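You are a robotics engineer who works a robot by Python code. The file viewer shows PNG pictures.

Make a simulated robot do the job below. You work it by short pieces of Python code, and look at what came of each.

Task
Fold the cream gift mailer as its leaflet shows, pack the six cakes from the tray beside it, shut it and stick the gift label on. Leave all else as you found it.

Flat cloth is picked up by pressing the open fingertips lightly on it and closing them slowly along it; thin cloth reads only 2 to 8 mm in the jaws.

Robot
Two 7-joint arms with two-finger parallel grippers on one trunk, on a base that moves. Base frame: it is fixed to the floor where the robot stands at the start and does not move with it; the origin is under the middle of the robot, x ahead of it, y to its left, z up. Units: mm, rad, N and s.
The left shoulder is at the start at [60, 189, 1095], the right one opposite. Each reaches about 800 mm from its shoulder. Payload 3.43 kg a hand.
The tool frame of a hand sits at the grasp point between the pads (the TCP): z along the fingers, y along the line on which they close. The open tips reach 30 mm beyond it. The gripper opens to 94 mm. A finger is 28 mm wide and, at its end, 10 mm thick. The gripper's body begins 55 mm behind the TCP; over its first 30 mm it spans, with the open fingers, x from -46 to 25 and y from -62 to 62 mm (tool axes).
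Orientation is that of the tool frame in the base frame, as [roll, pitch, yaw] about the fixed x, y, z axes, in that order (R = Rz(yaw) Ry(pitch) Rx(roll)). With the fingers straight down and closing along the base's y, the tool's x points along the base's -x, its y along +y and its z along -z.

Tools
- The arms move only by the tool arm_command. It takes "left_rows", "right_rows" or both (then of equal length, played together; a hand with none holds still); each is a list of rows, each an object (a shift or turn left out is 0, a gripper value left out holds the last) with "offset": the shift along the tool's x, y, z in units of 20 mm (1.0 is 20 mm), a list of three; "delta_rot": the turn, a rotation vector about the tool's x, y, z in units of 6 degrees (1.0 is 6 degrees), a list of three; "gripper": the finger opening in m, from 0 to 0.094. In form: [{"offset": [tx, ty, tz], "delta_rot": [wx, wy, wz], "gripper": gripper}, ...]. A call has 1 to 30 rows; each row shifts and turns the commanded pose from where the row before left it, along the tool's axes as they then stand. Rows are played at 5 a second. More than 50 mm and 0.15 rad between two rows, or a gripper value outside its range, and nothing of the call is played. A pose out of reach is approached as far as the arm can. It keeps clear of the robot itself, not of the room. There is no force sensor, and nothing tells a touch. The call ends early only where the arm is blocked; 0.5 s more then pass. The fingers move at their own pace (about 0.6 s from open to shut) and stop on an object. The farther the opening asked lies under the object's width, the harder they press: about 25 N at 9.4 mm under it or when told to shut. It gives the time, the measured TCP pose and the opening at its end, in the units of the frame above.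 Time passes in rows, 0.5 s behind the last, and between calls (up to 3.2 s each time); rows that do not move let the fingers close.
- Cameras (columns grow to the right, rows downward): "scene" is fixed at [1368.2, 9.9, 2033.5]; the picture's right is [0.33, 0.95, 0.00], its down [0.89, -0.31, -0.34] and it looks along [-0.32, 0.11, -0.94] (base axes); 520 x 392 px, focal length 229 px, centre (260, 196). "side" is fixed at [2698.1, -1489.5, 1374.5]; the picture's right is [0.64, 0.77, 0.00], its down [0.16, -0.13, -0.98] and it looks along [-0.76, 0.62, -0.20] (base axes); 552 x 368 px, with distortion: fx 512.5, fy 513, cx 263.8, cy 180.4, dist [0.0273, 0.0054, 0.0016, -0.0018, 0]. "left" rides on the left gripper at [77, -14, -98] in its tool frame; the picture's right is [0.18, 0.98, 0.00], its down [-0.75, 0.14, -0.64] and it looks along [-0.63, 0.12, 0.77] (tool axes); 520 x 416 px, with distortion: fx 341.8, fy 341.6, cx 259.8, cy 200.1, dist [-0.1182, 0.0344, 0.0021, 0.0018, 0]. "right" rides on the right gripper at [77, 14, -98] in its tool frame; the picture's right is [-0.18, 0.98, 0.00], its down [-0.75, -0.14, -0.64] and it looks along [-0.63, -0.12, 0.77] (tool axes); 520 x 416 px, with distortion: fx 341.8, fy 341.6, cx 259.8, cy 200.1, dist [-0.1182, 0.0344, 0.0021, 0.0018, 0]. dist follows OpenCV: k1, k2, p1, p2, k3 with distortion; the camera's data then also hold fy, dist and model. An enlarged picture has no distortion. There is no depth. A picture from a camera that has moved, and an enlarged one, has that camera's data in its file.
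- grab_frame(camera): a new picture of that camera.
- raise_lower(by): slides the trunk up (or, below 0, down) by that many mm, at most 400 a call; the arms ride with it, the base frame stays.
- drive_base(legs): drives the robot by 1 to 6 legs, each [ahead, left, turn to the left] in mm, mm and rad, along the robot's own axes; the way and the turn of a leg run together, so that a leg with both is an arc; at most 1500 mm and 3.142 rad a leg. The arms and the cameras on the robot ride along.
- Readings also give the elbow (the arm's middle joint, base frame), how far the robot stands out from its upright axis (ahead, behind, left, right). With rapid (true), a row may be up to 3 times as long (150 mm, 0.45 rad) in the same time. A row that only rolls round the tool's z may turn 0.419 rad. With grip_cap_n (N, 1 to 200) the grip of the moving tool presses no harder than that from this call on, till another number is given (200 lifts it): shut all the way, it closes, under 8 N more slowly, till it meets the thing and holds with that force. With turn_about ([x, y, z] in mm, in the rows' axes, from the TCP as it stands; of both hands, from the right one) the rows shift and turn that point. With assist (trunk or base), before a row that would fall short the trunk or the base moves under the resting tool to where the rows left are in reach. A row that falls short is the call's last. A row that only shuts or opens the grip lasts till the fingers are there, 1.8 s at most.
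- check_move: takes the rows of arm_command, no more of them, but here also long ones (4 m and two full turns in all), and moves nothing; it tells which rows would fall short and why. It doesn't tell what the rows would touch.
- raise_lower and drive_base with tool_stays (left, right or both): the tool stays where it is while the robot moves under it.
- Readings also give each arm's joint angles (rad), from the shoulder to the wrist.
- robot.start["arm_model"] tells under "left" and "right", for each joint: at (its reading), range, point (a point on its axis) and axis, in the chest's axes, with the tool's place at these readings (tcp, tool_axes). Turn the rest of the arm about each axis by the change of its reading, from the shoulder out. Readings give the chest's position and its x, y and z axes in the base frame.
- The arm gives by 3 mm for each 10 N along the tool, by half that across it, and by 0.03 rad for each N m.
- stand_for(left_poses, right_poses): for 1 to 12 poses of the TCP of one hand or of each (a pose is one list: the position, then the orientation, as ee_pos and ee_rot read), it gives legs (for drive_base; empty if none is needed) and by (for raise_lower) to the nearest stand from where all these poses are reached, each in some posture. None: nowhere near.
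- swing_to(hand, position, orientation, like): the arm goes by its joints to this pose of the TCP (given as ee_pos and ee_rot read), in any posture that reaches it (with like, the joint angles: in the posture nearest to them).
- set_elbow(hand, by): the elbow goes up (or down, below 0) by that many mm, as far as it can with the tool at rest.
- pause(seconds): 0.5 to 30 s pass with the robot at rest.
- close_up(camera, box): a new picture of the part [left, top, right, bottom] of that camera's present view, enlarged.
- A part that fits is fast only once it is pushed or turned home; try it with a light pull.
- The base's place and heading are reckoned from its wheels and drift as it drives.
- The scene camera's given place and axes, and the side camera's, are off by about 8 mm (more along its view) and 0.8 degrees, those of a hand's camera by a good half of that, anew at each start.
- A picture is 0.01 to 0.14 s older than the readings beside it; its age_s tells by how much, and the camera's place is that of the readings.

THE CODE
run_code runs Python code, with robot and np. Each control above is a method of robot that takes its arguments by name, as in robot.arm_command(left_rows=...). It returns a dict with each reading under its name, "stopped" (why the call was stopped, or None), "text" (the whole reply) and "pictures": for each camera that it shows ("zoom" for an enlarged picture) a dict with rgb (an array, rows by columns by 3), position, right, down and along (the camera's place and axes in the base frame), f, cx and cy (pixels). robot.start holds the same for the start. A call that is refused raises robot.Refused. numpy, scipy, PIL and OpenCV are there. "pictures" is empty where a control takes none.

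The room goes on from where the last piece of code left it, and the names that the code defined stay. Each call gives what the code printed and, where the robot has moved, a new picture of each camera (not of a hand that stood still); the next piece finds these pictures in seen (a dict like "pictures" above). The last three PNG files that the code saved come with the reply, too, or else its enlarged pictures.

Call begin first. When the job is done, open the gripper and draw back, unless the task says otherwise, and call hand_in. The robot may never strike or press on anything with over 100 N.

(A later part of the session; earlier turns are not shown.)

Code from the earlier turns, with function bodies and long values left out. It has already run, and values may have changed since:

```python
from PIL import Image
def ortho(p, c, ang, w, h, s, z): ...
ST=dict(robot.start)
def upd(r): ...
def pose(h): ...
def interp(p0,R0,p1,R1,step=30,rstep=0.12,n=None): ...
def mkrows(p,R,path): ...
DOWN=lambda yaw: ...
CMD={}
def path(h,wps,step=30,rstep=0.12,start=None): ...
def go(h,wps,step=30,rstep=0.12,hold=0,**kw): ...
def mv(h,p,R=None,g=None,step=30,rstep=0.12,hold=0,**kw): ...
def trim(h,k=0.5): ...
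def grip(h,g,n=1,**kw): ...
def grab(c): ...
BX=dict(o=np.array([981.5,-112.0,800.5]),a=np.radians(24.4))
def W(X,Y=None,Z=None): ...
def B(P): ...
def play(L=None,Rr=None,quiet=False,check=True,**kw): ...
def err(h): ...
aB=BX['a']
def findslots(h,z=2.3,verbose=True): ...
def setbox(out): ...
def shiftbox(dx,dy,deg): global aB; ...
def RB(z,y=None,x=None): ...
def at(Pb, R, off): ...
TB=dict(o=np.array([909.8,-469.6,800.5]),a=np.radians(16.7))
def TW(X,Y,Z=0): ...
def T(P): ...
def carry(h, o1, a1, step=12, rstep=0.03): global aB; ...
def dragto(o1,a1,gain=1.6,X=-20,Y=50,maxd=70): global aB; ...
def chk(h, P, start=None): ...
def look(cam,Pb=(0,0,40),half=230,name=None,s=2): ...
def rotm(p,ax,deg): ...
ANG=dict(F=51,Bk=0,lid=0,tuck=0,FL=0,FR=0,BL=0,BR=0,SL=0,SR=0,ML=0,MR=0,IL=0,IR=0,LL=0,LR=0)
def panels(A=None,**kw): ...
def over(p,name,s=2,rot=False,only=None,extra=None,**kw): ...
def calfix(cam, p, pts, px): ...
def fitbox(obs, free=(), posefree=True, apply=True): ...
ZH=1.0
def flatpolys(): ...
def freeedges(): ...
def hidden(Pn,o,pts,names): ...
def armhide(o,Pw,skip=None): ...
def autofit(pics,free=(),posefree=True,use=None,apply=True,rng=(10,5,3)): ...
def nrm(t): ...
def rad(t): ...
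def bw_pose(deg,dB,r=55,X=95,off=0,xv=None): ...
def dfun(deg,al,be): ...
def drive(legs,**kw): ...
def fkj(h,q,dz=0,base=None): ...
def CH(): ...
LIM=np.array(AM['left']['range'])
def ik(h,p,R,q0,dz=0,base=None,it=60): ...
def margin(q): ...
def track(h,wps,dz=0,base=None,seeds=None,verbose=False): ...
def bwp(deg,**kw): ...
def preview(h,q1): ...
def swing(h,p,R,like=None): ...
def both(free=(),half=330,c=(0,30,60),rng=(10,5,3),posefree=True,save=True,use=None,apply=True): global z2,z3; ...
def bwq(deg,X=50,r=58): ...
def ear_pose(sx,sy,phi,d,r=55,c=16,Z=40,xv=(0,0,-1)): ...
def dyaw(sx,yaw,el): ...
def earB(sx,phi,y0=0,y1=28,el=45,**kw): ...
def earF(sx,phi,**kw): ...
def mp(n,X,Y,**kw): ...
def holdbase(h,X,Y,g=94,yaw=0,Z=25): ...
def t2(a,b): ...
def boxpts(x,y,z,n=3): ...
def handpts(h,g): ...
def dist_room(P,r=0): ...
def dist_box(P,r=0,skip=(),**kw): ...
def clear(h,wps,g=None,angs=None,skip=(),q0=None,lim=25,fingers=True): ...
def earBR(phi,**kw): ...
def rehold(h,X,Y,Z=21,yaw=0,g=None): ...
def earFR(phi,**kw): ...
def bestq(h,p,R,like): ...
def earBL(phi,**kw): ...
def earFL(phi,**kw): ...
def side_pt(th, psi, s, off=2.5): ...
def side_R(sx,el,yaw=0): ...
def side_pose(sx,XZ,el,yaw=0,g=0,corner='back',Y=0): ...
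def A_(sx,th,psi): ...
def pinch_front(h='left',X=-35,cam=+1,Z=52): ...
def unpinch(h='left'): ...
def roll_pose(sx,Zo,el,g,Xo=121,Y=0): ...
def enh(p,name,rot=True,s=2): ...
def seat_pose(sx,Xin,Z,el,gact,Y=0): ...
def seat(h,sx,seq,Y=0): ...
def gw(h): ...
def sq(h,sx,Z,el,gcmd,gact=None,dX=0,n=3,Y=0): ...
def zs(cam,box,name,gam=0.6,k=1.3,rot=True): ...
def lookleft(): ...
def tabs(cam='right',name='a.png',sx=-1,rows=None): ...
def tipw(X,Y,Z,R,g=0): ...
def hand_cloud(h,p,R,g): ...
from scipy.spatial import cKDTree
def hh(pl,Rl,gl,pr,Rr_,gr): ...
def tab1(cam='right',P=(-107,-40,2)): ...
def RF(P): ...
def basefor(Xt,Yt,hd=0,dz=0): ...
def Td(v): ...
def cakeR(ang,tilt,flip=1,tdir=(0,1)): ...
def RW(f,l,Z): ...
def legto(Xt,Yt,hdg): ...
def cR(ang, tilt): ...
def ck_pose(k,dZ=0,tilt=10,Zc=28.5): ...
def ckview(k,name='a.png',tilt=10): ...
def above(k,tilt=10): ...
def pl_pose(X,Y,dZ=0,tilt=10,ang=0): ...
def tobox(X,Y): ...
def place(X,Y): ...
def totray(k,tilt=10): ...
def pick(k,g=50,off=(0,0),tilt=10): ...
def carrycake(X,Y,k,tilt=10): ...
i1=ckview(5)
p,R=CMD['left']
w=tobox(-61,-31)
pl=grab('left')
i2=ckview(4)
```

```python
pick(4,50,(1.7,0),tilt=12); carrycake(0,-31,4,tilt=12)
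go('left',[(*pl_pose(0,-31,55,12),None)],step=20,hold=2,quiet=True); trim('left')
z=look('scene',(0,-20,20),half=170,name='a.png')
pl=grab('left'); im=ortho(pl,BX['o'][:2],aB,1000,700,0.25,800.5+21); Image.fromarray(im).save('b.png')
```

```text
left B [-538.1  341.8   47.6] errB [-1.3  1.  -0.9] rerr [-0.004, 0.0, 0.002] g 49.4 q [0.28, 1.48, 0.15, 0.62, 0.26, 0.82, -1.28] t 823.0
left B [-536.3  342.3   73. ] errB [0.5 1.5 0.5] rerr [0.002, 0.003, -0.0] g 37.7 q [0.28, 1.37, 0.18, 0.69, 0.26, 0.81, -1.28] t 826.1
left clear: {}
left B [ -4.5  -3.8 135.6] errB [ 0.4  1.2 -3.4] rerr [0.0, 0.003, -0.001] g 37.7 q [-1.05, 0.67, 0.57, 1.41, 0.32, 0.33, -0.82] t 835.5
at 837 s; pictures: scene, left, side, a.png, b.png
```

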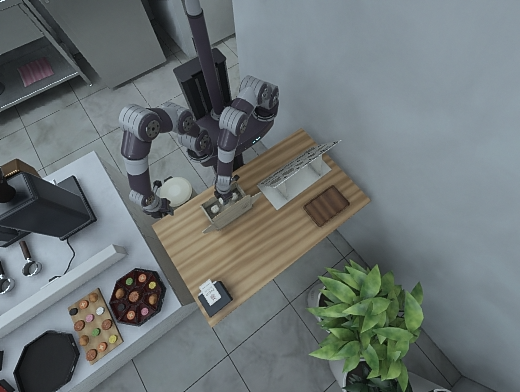

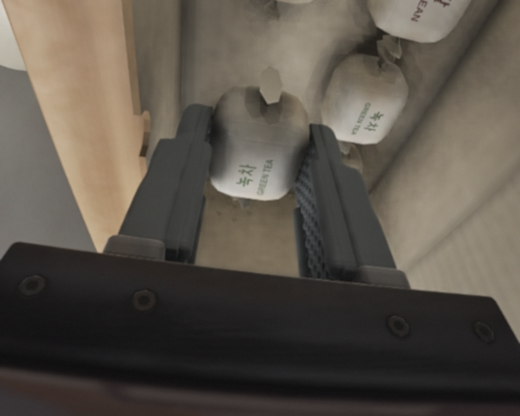

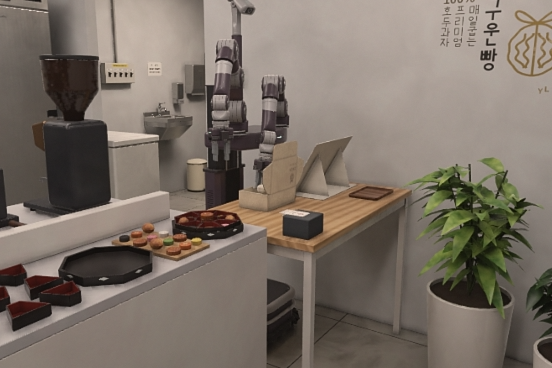

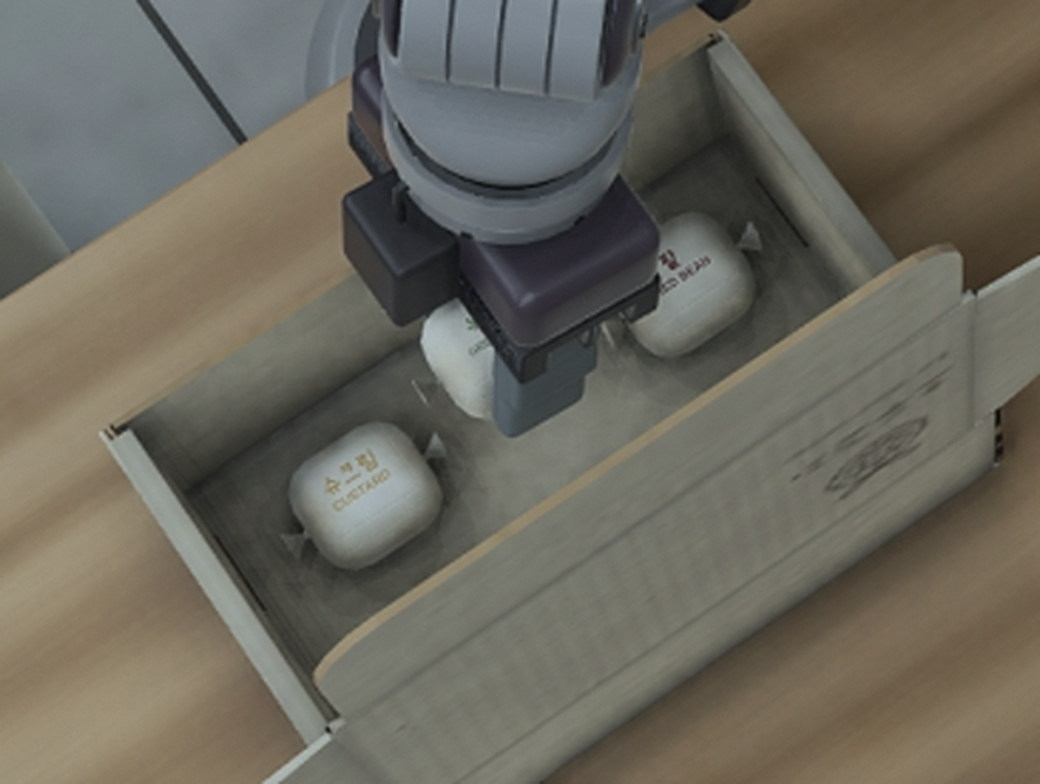

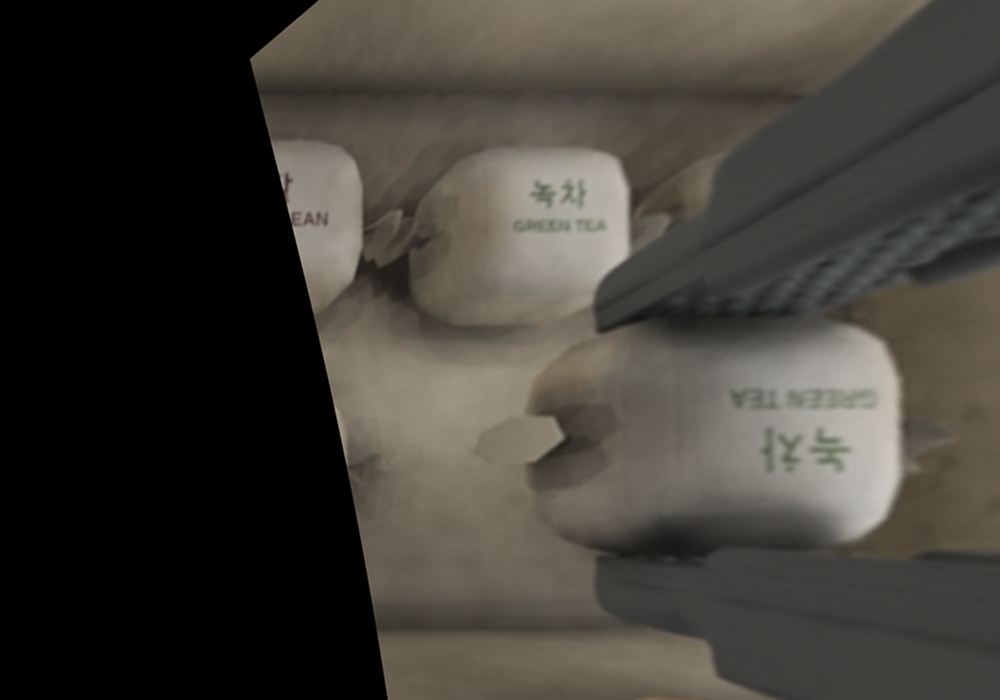

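```python
go('left',[(*pl_pose(-0.5,-31,28,12),None)],step=10,hold=1)
go('left',[(*pl_pose(-0.5,-31,12,12),None)],step=5,hold=1)
go('left',[(*pl_pose(-0.5,-31,0.5,12),None)],step=4,hold=2)
grip('left',44,n=3,quiet=True)
go('left',[(*pl_pose(-0.5,-31,30,12),None)],step=8,quiet=True)
go('left',[(*pl_pose(-0.5,-31,70,12),None),(*pl_pose(-40,-10,170),94)],step=20,hold=1,quiet=True)
pl=grab('left'); im=ortho(pl,BX['o'][:2],aB,1000,700,0.25,800.5+21); Image.fromarray(im).save('a.png')
z=look('scene',(0,-20,20),half=170,name='b.png')
```

```text
left B [ -7.  -30.4  72.7] errB [-1.5  0.6  0.7] rerr [0.0, 0.003, -0.001] g 37.7 q [-1.11, 0.78, 0.68, 1.31, 0.47, 0.21, -0.92] t 838.1
left B [ -7.2 -33.1  56.1] errB [-1.7 -2.1  0.1] rerr [0.0, 0.003, 0.001] g 37.7 q [-1.11, 0.82, 0.7, 1.26, 0.5, 0.19, -0.95] t 839.5
left B [ -6.  -31.   45.9] errB [-0.5 -0.   1.4] rerr [0.002, 0.001, 0.001] g 37.7 q [-1.11, 0.84, 0.72, 1.23, 0.52, 0.19, -0.97] t 840.6
at 845 s; pictures: scene, left, side, a.png, b.png
```

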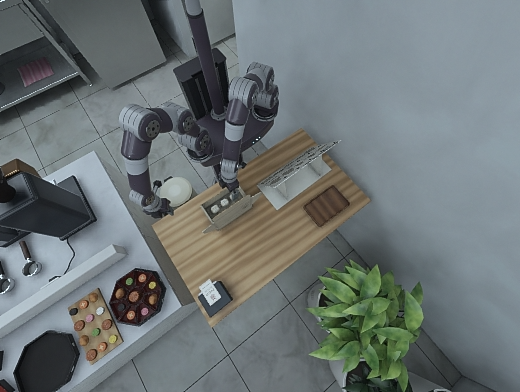

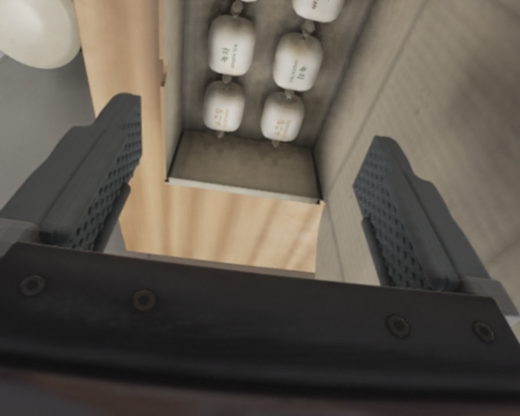

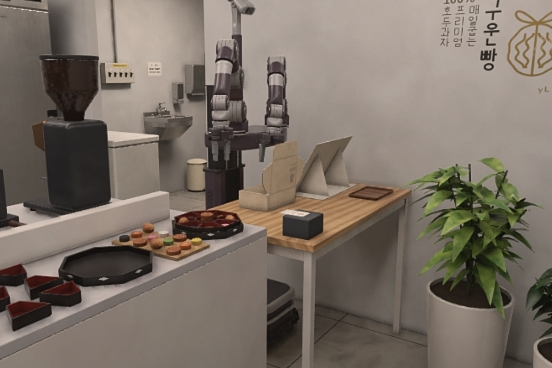

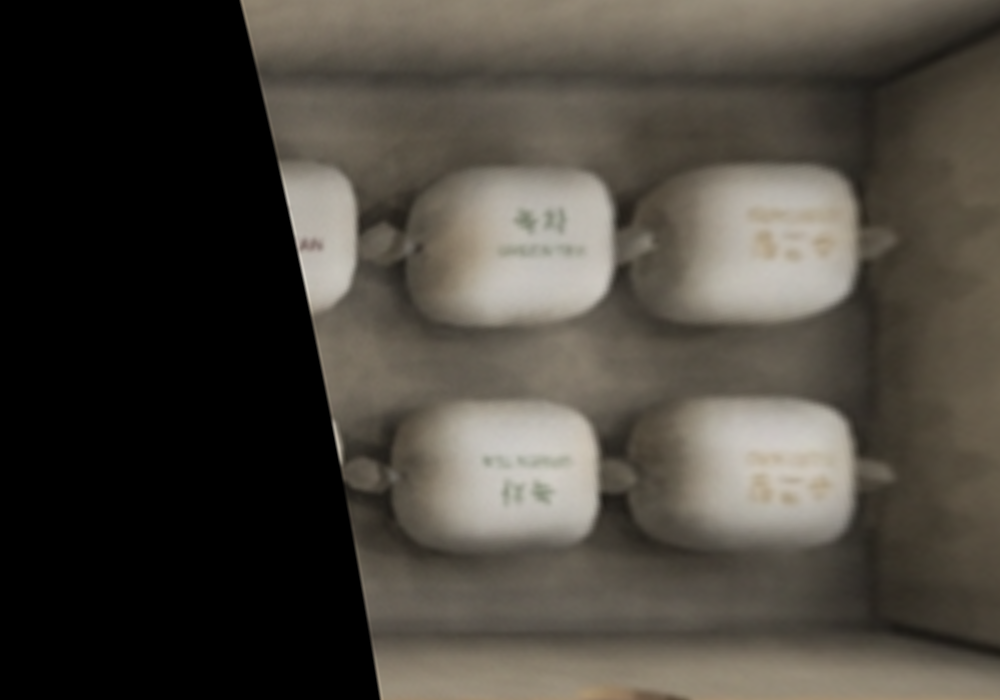

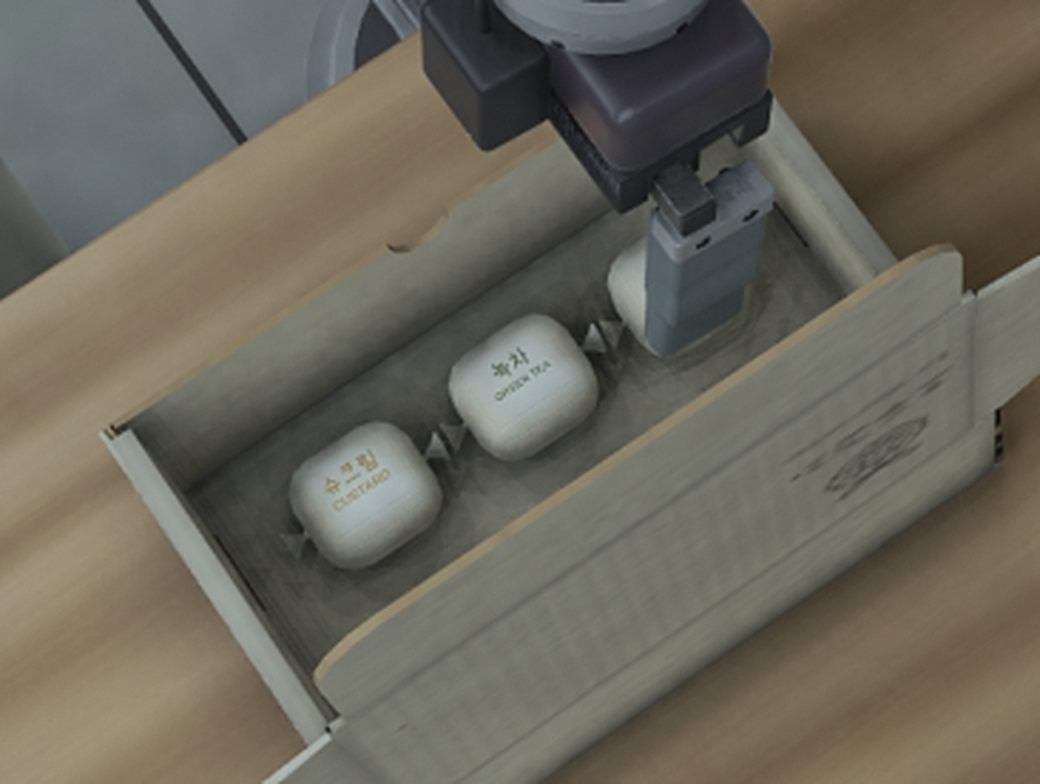

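```python
print(LIM.round(2).tolist())
mv('left',W(-90,-20,230),DOWN(aB-np.pi/2+0.3),g=40,quiet=True)
drive([[-200,0,0]])
HD=TB['a']-np.radians(25)
drive([[0,0,float(HD-ST['robot x, y, heading'][2])]])
lg=legto(-535,-300,HD); print(lg); drive([lg])
print(T(pose('left')[0]),T(pose('right')[0]))
z=look('scene',B(TW(-400,-200,-500)),half=600,name='a.png')
```

```text
[[-2.25, 2.25], [-0.31, 2.71], [-0.45, 1.66], [0.03, 2.57], [-2.86, 2.86], [-2.01, 0.96], [-3.0, 3.0]]
None robot [443.6, 37.3, 0.299] T [-619.5 -300.9   -0.5] chest [443.7, 35.5, 1216.2]
None robot [445.2, 40.9, -0.146] T [-622.5 -298.3   -0.5] chest [443.6, 36.1, 1217.1]
[36.0, -80.0, 0.0011376720844706034]
None robot [469.8, -44.2, -0.142] T [-533.9 -299.2   -0.5] chest [467.0, -48.4, 1216.8]
[-305.2 -130.9  232.1] [ -16.3 -317.9  261.8]
at 854 s; pictures: scene, right, left, side, a.png
```

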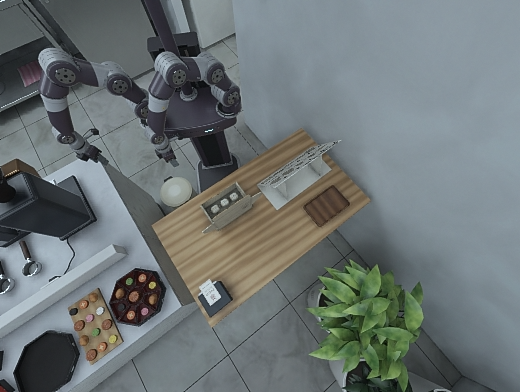

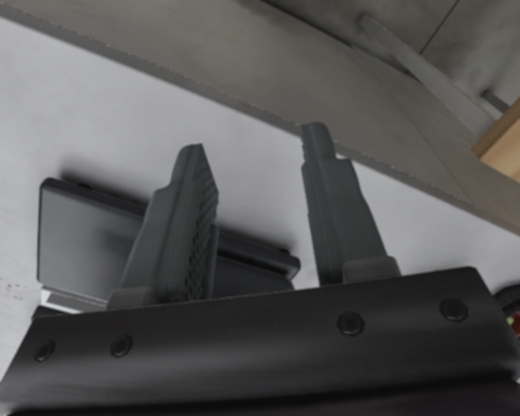

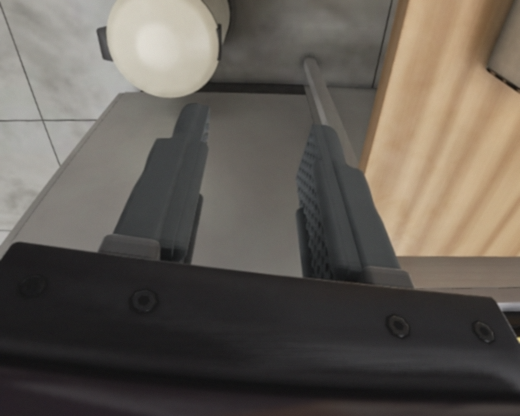

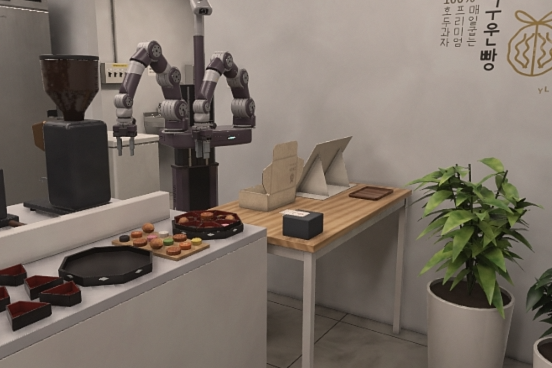

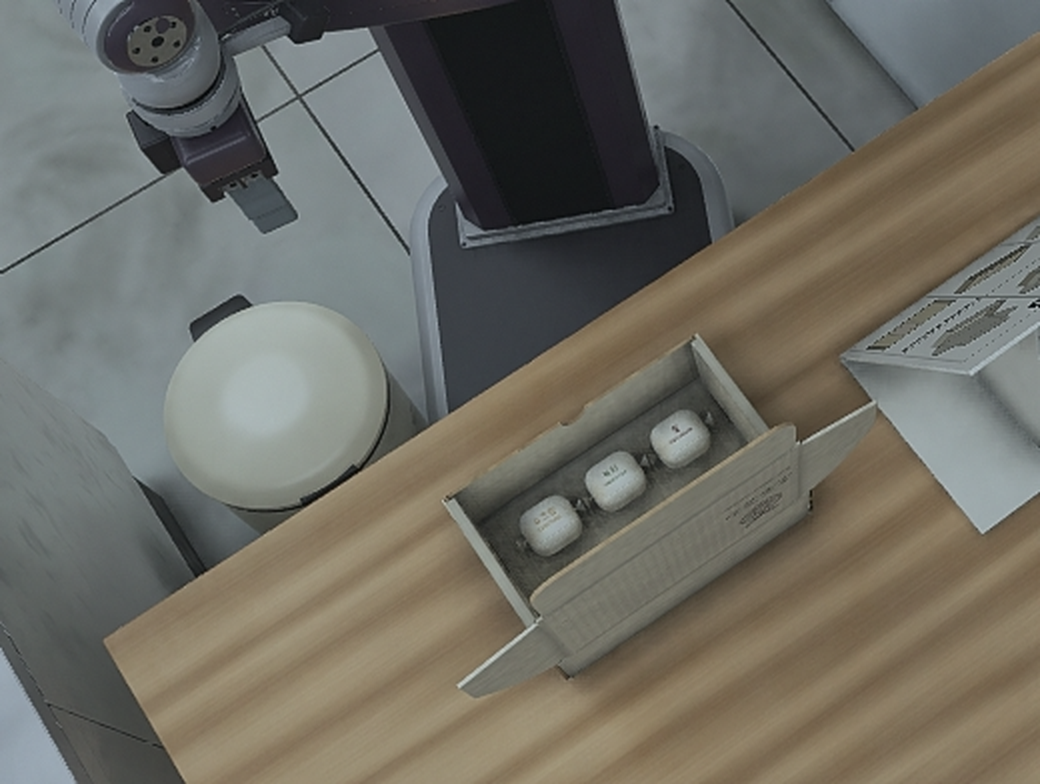

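```python
def LF(al,Bk=None):
    Bk=np.radians(ANG['Bk'] if Bk is None else Bk); a=np.radians(al)
    H=np.array([0,75.5+74.5*np.cos(Bk),ZH+74.5*np.sin(Bk)])
    return H,np.array([0,-np.cos(a),np.sin(a)]),np.array([0,-np.sin(a),-np.cos(a)])
def alpha(): return 180-ANG['Bk']-ANG['lid']
EX=np.array([1.,0,0])
def flap_pose(sx,phi,al=None,back=0,t=20,g=None):
    H,u,w=LF(alpha() if al is None else al); f=np.radians(phi); t=np.radians(t)
    d=sx*EX*np.cos(f)+w*np.sin(f); z=-u*np.cos(t)-d*np.sin(t); R=RB(z,x=d)
    return at(H+sx*106*EX+42*d+126*u,R,[0,0,3+back]),R,g
def tuck_pose(th,al,X=50,back=0,g=None,Bk=None):
    H,u,w=LF(al,Bk); f=np.radians(th); t=u*np.cos(f)+w*np.sin(f); n=w*np.cos(f)-u*np.sin(f); R=RB(-t,x=None,y=None) if False else RB(-t,y=n)
    return at(H+X*EX+148*u+69*t,R,[0,0,3+back]),R,g
BX0=dict(o=BX['o'].copy(),a=BX['a'])
o1=TW(-325,145,0); o1[2]=800.5; a1=HD
BX['o']=o1.copy(); BX['a']=a1; aB=a1
for dz in (0,-60):
    print('dz',dz)
    for h,sx in (('right',1),('left',-1)):
        w=[flap_pose(sx,0,back=45)]+[flap_pose(sx,f) for f in (0,30,60,90,108)]+[flap_pose(sx,60),flap_pose(sx,60,back=45)]
        o=track(h,w,dz=dz,verbose=True)
    for h,X,cam in (('left',-65,-1),('right',65,1)):
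        track(h,[(W(X,-76,135),DOWN(aB+cam*np.pi/2)),(W(X,-76,70),DOWN(aB+cam*np.pi/2))],dz=dz,verbose=True)
print(tuck_pose(0,94)[1].round(2))
BX['o']=BX0['o'].copy(); BX['a']=BX0['a']; aB=BX0['a']
```

```text
dz 0
 err 155.1 margin 0.0 [0.08, 0.99, 0.14, 0.94, -2.77, -1.19, 1.35] [-0.05, 0.68, 0.08, 1.7, -2.79, -0.48, 2.38]
 err 151.9 margin 0.0 [0.09, 1.0, 0.14, 0.93, -2.77, -1.2, 1.34] [-0.04, 0.68, 0.08, 1.69, -2.78, -0.49, 2.36]
 err 0.0 margin 0.63 [-0.33, 0.7, 0.37, 1.74, 0.0, 0.33, -1.25] [-0.33, 0.88, 0.39, 1.64, 0.01, 0.23, -1.25]
 err 0.0 margin 0.62 [-0.34, 0.7, 0.37, 1.73, -0.0, 0.34, -1.23] [-0.34, 0.88, 0.39, 1.64, -0.0, 0.23, -1.23]
dz -60
 err 171.7 margin 0.0 [0.08, 0.91, 0.13, 0.9, -2.79, -1.32, 1.4] [-0.05, 0.56, 0.08, 1.65, -2.86, -0.63, 2.47]
 err 168.4 margin 0.0 [0.09, 0.92, 0.13, 0.89, -2.79, -1.33, 1.39] [-0.04, 0.56, 0.09, 1.64, -2.86, -0.64, 2.46]
 err 0.0 margin 0.52 [-0.33, 0.62, 0.2, 1.88, 0.0, 0.44, -1.25] [-0.33, 0.77, 0.27, 1.8, 0.0, 0.31, -1.25]
 err 0.0 margin 0.51 [-0.34, 0.62, 0.19, 1.88, -0.0, 0.45, -1.23] [-0.34, 0.77, 0.26, 1.8, -0.0, 0.31, -1.23]
[[-0.1 -1.  -0.1]
 [-1.   0.1  0. ]
 [ 0.   0.1 -1. ]]
at 854 s; pictures: none, as the robot has not moved
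```

```python
print(RF(o1),RF(BX0['o']),ST['chest position'])
from contextlib import contextmanager
@contextmanager
def vbox(o,a):
    global aB
    s=(BX['o'].copy(),BX['a']); BX['o']=np.array(o,float); BX['a']=a; aB=a
    try: yield
    finally: BX['o'],BX['a']=s; aB=s[1]
with vbox(o1,a1):
    for h,sx in (('right',1),('left',-1)):
        for f in (0,30,60,90,108):
            p,R,_=flap_pose(sx,f); res=[]
            for s in (-2,-1,0,1,2):
                q,e=ik(h,p,R,[0,.7,.3,1.5,0,.5,s],it=100); res.append((round(e,1),np.round(q,2).tolist()))
            print(h,f,RF(p),min(res))
    for h,X,cam in (('left',-65,-1),('right',65,1)):
        p,R=W(X,-76,70),DOWN(aB+cam*np.pi/2); print(h,min((round(e,1),np.round(q,2).tolist()) for q,e in [ik(h,p,R,[0,.7,.3,1.5,0,.5,s],it=100) for s in (-2,0,2)]))
```

```text
[491.  -3. 800.] [481.  74. 800.] [467.0, -48.4, 1216.8]
right 0 [ 581. -152. 1004.] (np.float64(46.9), [0.05, 1.15, -0.07, 1.12, 0.39, 0.96, -1.82])
right 30 [ 560. -146. 1006.] (np.float64(0.0), [0.03, 0.88, 0.12, 1.4, 0.47, 0.71, -1.42])
right 60 [ 544. -131. 1007.] (np.float64(0.0), [-0.06, 0.71, 0.25, 1.54, 0.38, 0.43, -0.78])
right 90 [ 539. -109. 1008.] (np.float64(0.0), [-0.19, 0.68, 0.27, 1.57, -0.15, 0.36, 0.33])
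right 108 [ 541.  -96. 1007.] (np.float64(0.0), [-0.27, 0.74, 0.22, 1.53, -0.39, 0.47, 0.91])
left 0 [ 582.  146. 1004.] (np.float64(49.9), [0.06, 1.16, -0.08, 1.11, 0.39, 0.96, -1.83])
left 30 [ 561.  140. 1006.] (np.float64(0.0), [0.03, 0.88, 0.12, 1.39, 0.48, 0.71, -1.43])
left 60 [ 545.  124. 1007.] (np.float64(0.0), [-0.06, 0.71, 0.25, 1.54, 0.39, 0.43, -0.8])
left 90 [ 539.  103. 1008.] (np.float64(0.0), [-0.19, 0.68, 0.27, 1.56, -0.14, 0.36, 0.31])
left 108 [ 541.   90. 1007.] (np.float64(0.0), [-0.26, 0.74, 0.22, 1.53, -0.38, 0.46, 0.9])
left (np.float64(0.0), [-0.33, 0.84, 0.48, 1.58, 0.01, 0.24, -1.25])
right (np.float64(0.0), [-0.34, 0.84, 0.47, 1.58, -0.0, 0.25, -1.23])
at 854 s; pictures: none, as the robot has not moved
```

```python
def bshift(f,dz):
    x,y,a=ST['robot x, y, heading']; return (CH(),np.array(ST['chest position'])+[f*np.cos(a),f*np.sin(a),dz])
SEEDS=[[0,.7,.3,1.5,0,.5,s] for s in (-2,0,2)]
def tr(h,w,f,dz,seeds=SEEDS):
    o=track(h,w,base=bshift(f,dz),seeds=seeds)
    return (round(o[0][0],1),round(o[0][1],2),np.round(o[0][2][0],1).tolist(),np.round(o[0][2][-1],1).tolist()) if o else None
def tuck_pose(th,al,X=50,back=0,g=None,Bk=None,beta=0):
    H,u,w=LF(al,Bk); f=np.radians(th); t=u*np.cos(f)+w*np.sin(f); n=w*np.cos(f)-u*np.sin(f); b=np.radians(beta)
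    z=-t*np.cos(b)-EX*np.sin(b); R=RB(z,y=n)
    return at(H+X*EX+148*u+69*t,R,[0,0,3+back]),R,g
with vbox(o1,a1):
    for f,dz in ((50,0),(50,60),(80,0),(80,60)):
        w=[flap_pose(1,0,back=45)]+[flap_pose(1,f_) for f_ in (0,30,60,90,108)]+[flap_pose(1,60),flap_pose(1,60,back=45)]
        print('flap',f,dz,tr('right',w,f,dz), 'hold',tr('left',[(W(-65,-76,135),DOWN(aB-np.pi/2)),(W(-65,-76,70),DOWN(aB-np.pi/2))],f,dz)[:2])
```

```text
flap 50 0 None hold (np.float64(0.0), 0.74)
flap 50 60 (np.float64(0.2), 0.06, [0.1, 1.0, 0.1, 1.4, 0.4, 0.9, -1.9], [-0.1, 0.7, 0.2, 1.9, 0.7, 0.2, -1.1]) hold (np.float64(0.0), 0.85)
flap 80 0 (np.float64(0.1), 0.04, [0.1, 0.8, 0.1, 1.5, 0.4, 0.9, -1.9], [-0.1, 0.4, 0.3, 1.9, 0.5, 0.3, -0.9]) hold (np.float64(0.0), 0.82)
flap 80 60 (np.float64(0.1), 0.15, [0.1, 0.9, 0.1, 1.5, 0.5, 0.8, -2.0], [-0.1, 0.5, 0.3, 1.9, 0.9, 0.2, -1.4]) hold (np.float64(0.0), 0.93)
at 854 s; pictures: none, as the robot has not moved
```

```python
r=upd(robot.raise_lower(by=60)); drive([[80,0,0]])
w=[(RW(300,0,290),DOWN(aB-np.pi/2),40),(W(-45,-77,200),DOWN(aB-np.pi/2),40),(W(-45,-77,135),DOWN(aB-np.pi/2),40)]
clear('left',w); go('left',w,hold=2); trim('left')
pl=grab('left'); over(pl,'a.png',rot=True)
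```

```text
None robot [542.2, -59.8, -0.137] T [-498.1 -234.3   -0.5] chest [545.9, -59.9, 1276.8]
left clear: {}
left B [-43.8 -78.1 135.1] errB [ 1.2 -1.1  0.1] rerr [0.002, 0.0, 0.001] g 39.8 q [-0.38, 0.5, 0.87, 1.76, 0.03, 0.0, -0.79] t 860.1
at 860 s; pictures: scene, right, left, side, a.png
```

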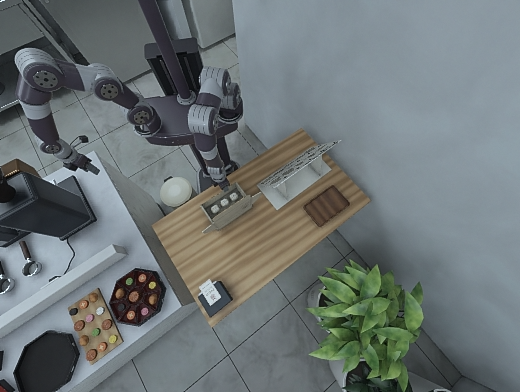

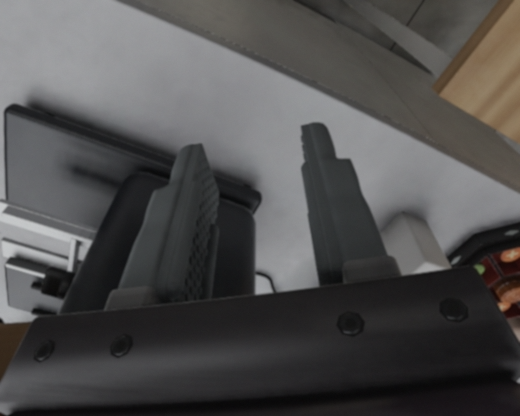

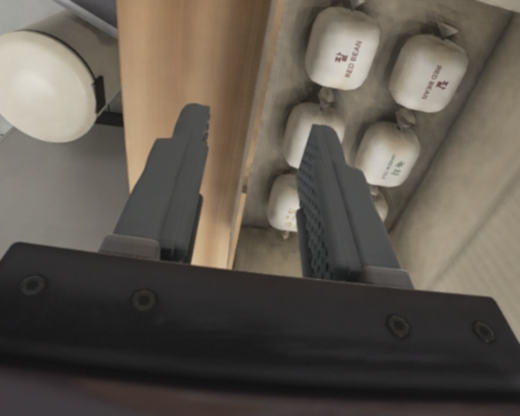

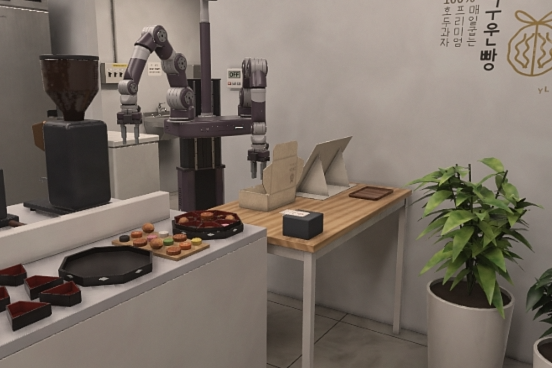

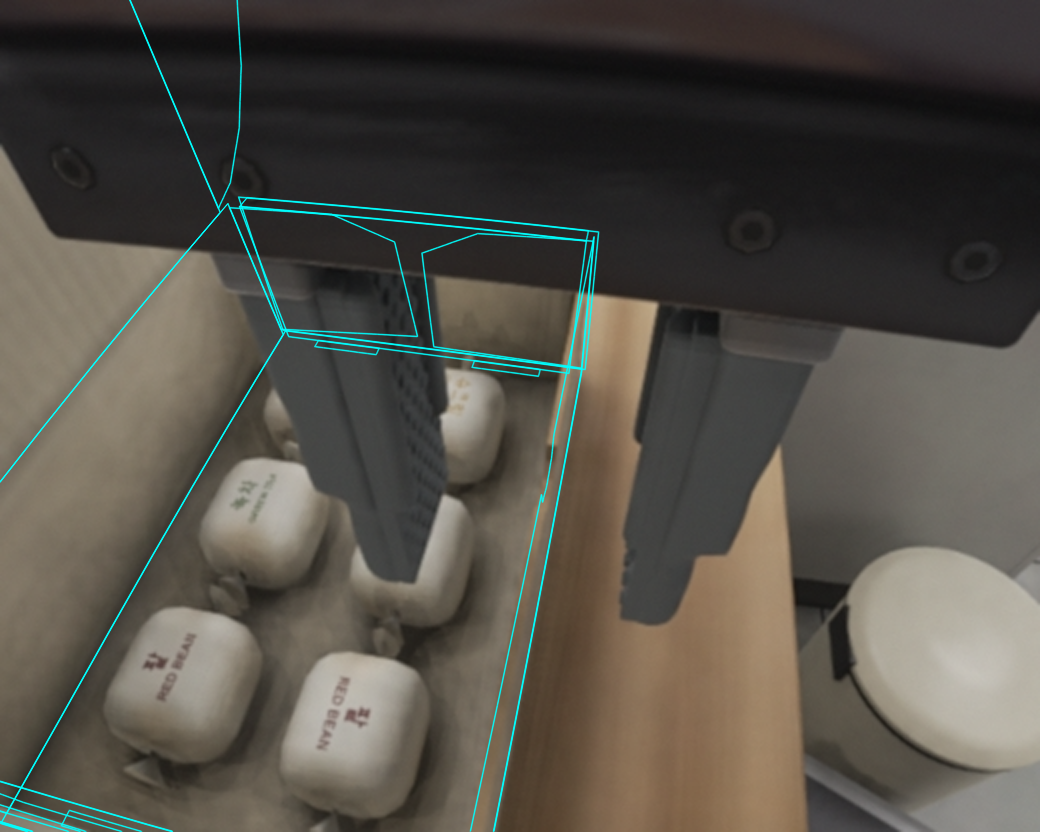

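```python
shiftbox(0,3.5,0.8)
mv('left',W(-55,-76,135),DOWN(aB-np.pi/2),g=26,hold=1,quiet=True)
mv('left',W(-55,-76,76),step=15,hold=1,quiet=True); grip('left',0,grip_cap_n=30)
HD=ST['robot x, y, heading'][2]
o1=RW(410,0,0); print(T(o1))
carry('left',o1,HD,step=8,rstep=0.025)
w=[(RW(280,-330,330),DOWN(HD),94),(W(60,-110,260),DOWN(HD),94)]
clear('right',w); print(hh(*CMD['left'],8,*w[-1])); go('right',w,hold=2)
pr=grab('right'); over(pr,'a.png',rot=True)
pl=grab('left'); over(pl,'b.png',rot=True)
```

```text
box moved 0 3.5 0.8 -> [959.9 -38.1 800.5] 17.286040869988586
left B [-53.9 -74.3  76.6] errB [1.1 1.7 0.6] rerr [-0.004, -0.001, -0.001] g 6.5 q [-0.34, 0.73, 0.87, 1.64, -0.04, -0.1, -0.74] t 863.4
[-327.7  138.6    0. ]
left B [-56.1 -74.3  76.8] errB [-1.1  1.7  0.8] rerr [-0.001, 0.001, 0.004] g 6.4 q [-0.46, 0.82, 0.74, 1.61, 0.04, -0.02, -1.14] t 867.5
right clear: {}
14.247890933465241
right B [  59.2 -108.6  261.3] errB [-0.8  1.4  1.3] rerr [-0.001, -0.002, -0.004] g 94.1 q [-0.5, 0.23, 0.54, 2.13, 0.0, 0.24, 0.49] t 871.4
at 871 s; pictures: scene, right, left, side, a.png, b.png
```

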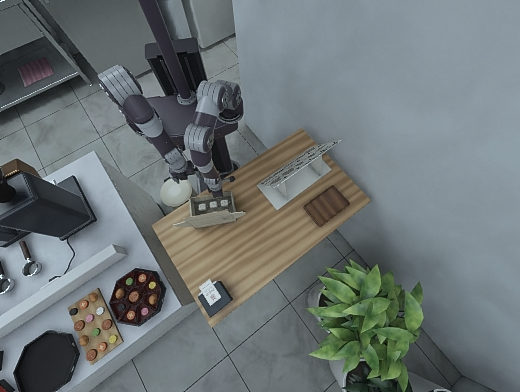

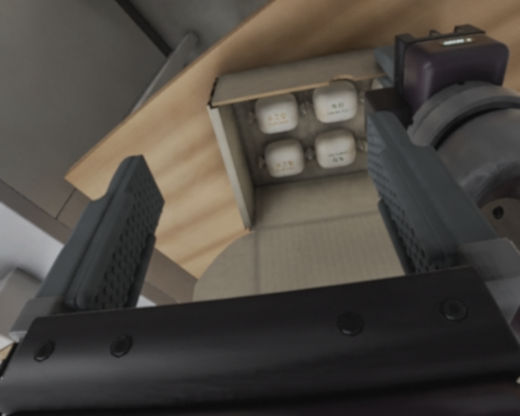

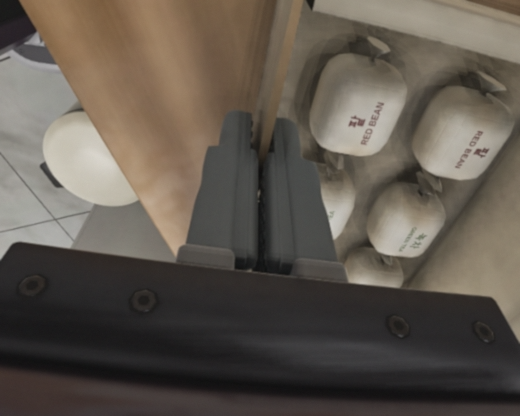

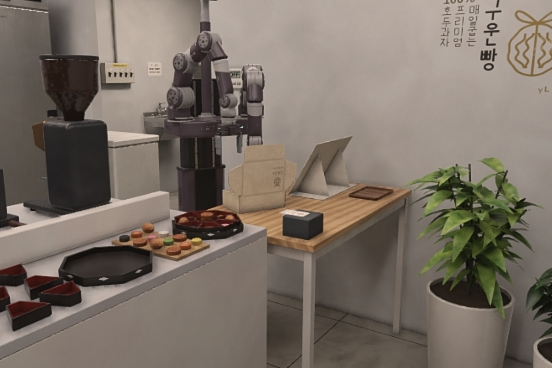

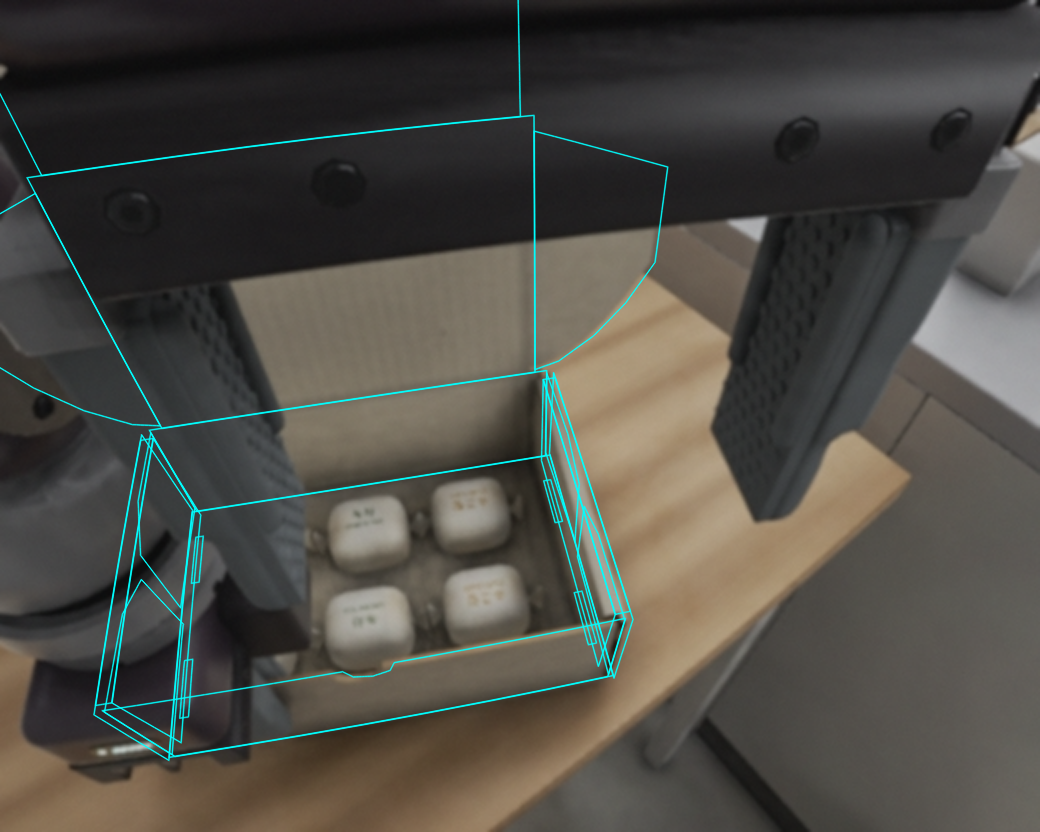

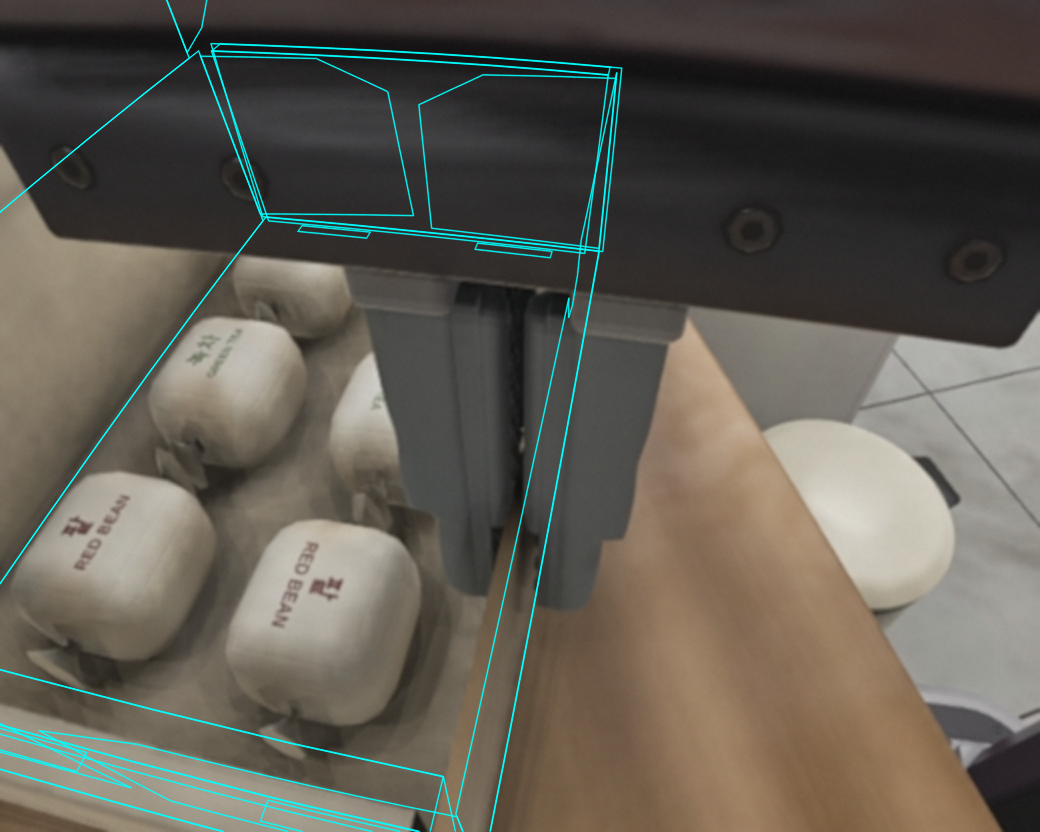

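```python
grip('left',14,n=2,quiet=True); mv('left',W(-62,-75,62),step=6,hold=1,quiet=True); grip('left',0,grip_cap_n=40)
shiftbox(-3.5,0,0)
mv('right',W(110,-80,250),RB((0,0.2,-1),x=(0,-1,0)),hold=2,quiet=True)
zr=look('right',(90,40,90),half=170); over(zr,'a.png',rot=True)
```

```text
left B [-61.3 -74.6  60.6] errB [ 0.7  0.4 -1.4] rerr [0.002, 0.001, -0.005] g 7.1 q [-0.44, 0.9, 0.7, 1.61, 0.04, -0.07, -1.17] t 874.0
box moved -3.5 0 0 -> [ 948.8 -112.4  800.5] -7.849521793292279
at 875 s; pictures: scene, right, left, side, a.png
```

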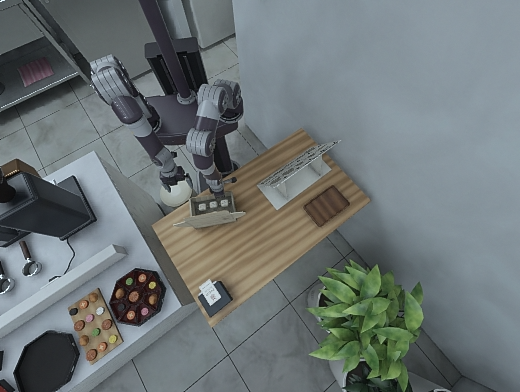

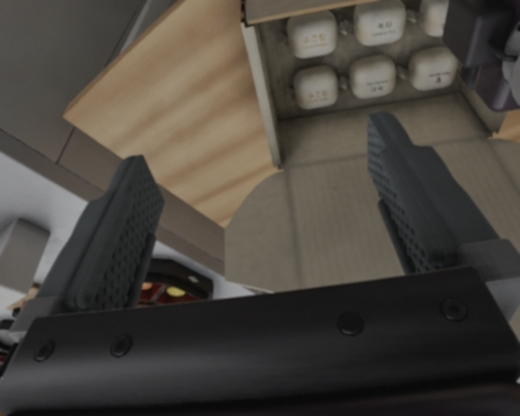

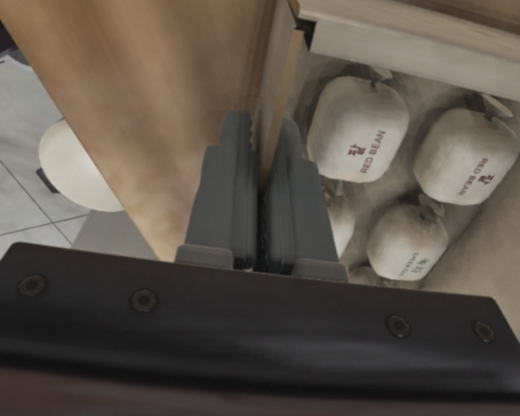

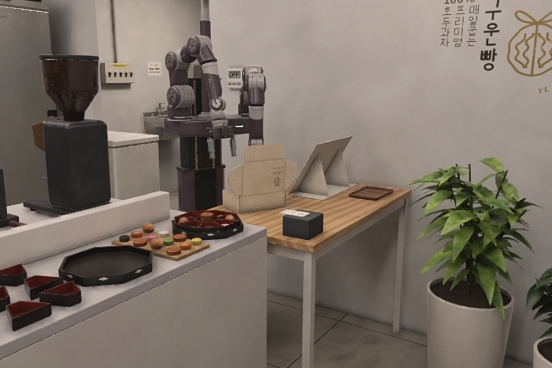

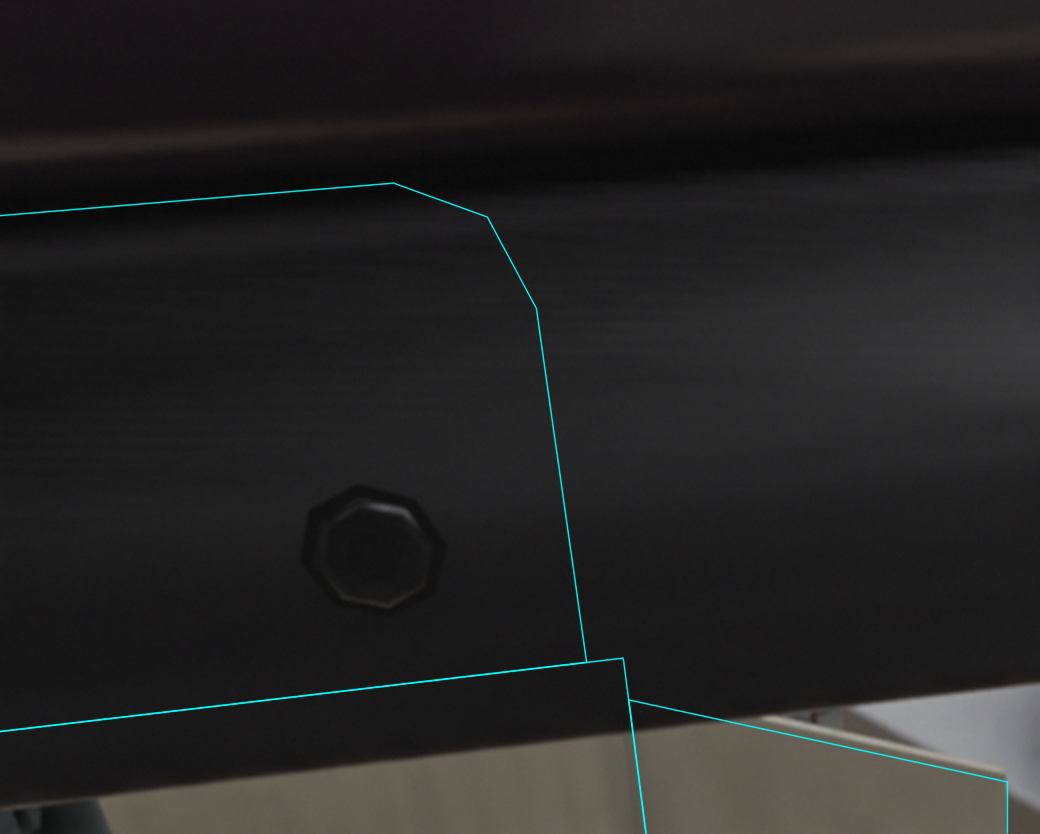

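```python
pr=grab('right'); over(pr,'a.png',rot=True)
def hmin(h,wps,g=None):
    o='left' if h=='right' else 'right'; A=cKDTree(hand_cloud(o,*CMD[o],gw(o))); prev=CMD[h]; g=gw(h) if g is None else g; m=1e9
    for w in wps:
        if len(w)>2 and w[2] is not None: g=w[2]
        for p,R in interp(prev[0],prev[1],w[0],w[1],step=20,rstep=0.15): m=min(m,A.query(hand_cloud(h,p,R,g))[0].min())
        prev=w[:2]
    return round(m)
def chkp(h,wps):
    P=path(h,wps,60,0.25); return robot.check_move(**{h+'_rows':mkrows(*CMD[h],P[:30])})['text']+f' ({len(P)})'
p,R,_=flap_pose(1,0,back=50)
wa=[(W(190,-40,300),DOWN(aB+0.6),36),(W(190,30,290),R,36),(p,R,36)]
wb=[flap_pose(1,0,g=36)]+[flap_pose(1,f,g=4) for f in range(0,107,15)]+[flap_pose(1,106)]
clear('right',wa); print(hmin('right',wa+wb),chkp('right',wa+wb))
clear('right',wb[1:],g=4,angs=[{'LR':f} for f in list(range(0,107,15))+[106]],skip=('LR',),q0=bestq('right',*wb[0][:2],[0,.9,.1,1.5,.5,.8,-2]))
```

```text
right clear: {}
44 every row is in reach (27)
q [0.06, 0.96, 0.14, 1.51, 0.55, 0.7, -2.07] 0.0
right clear: {('finger', 'lid'): (14, 7), ('body', 'tuck'): (13, 8)}
at 875 s; pictures: scene, side, a.png
```

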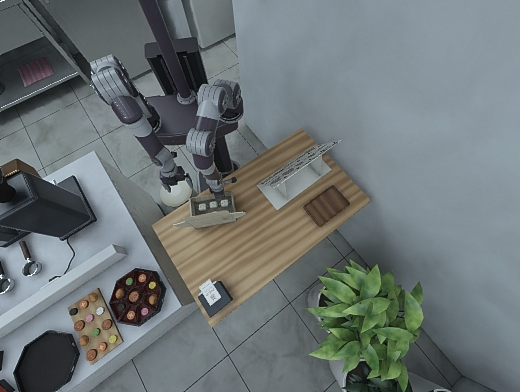

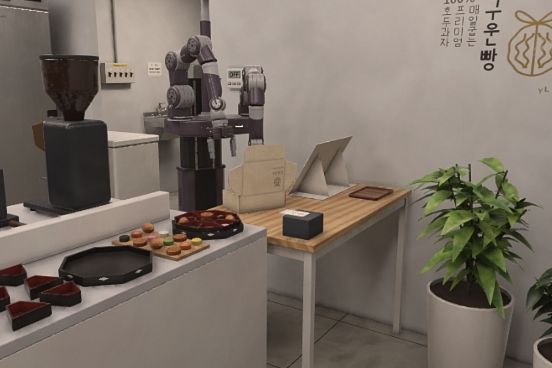

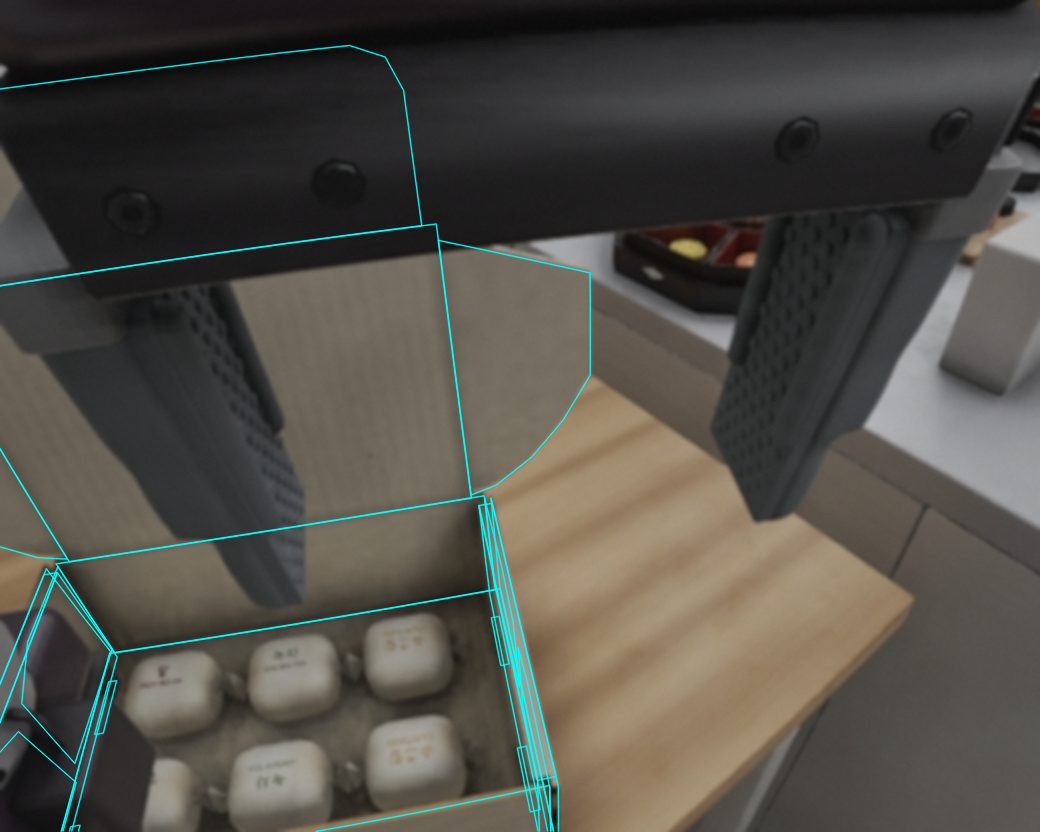

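```python
go('right',wa,rstep=0.13,hold=2); trim('right')
pr=grab('right'); over(pr,'a.png',rot=True)
```

```text
right B [164.9  95.3 251.5] errB [-1.2  0.7  0.9] rerr [-0.003, 0.001, 0.002] g 35.8 q [0.09, 1.0, -0.18, 1.7, 0.49, 0.78, -2.04] t 879.2
at 879 s; pictures: scene, right, side, a.png
```

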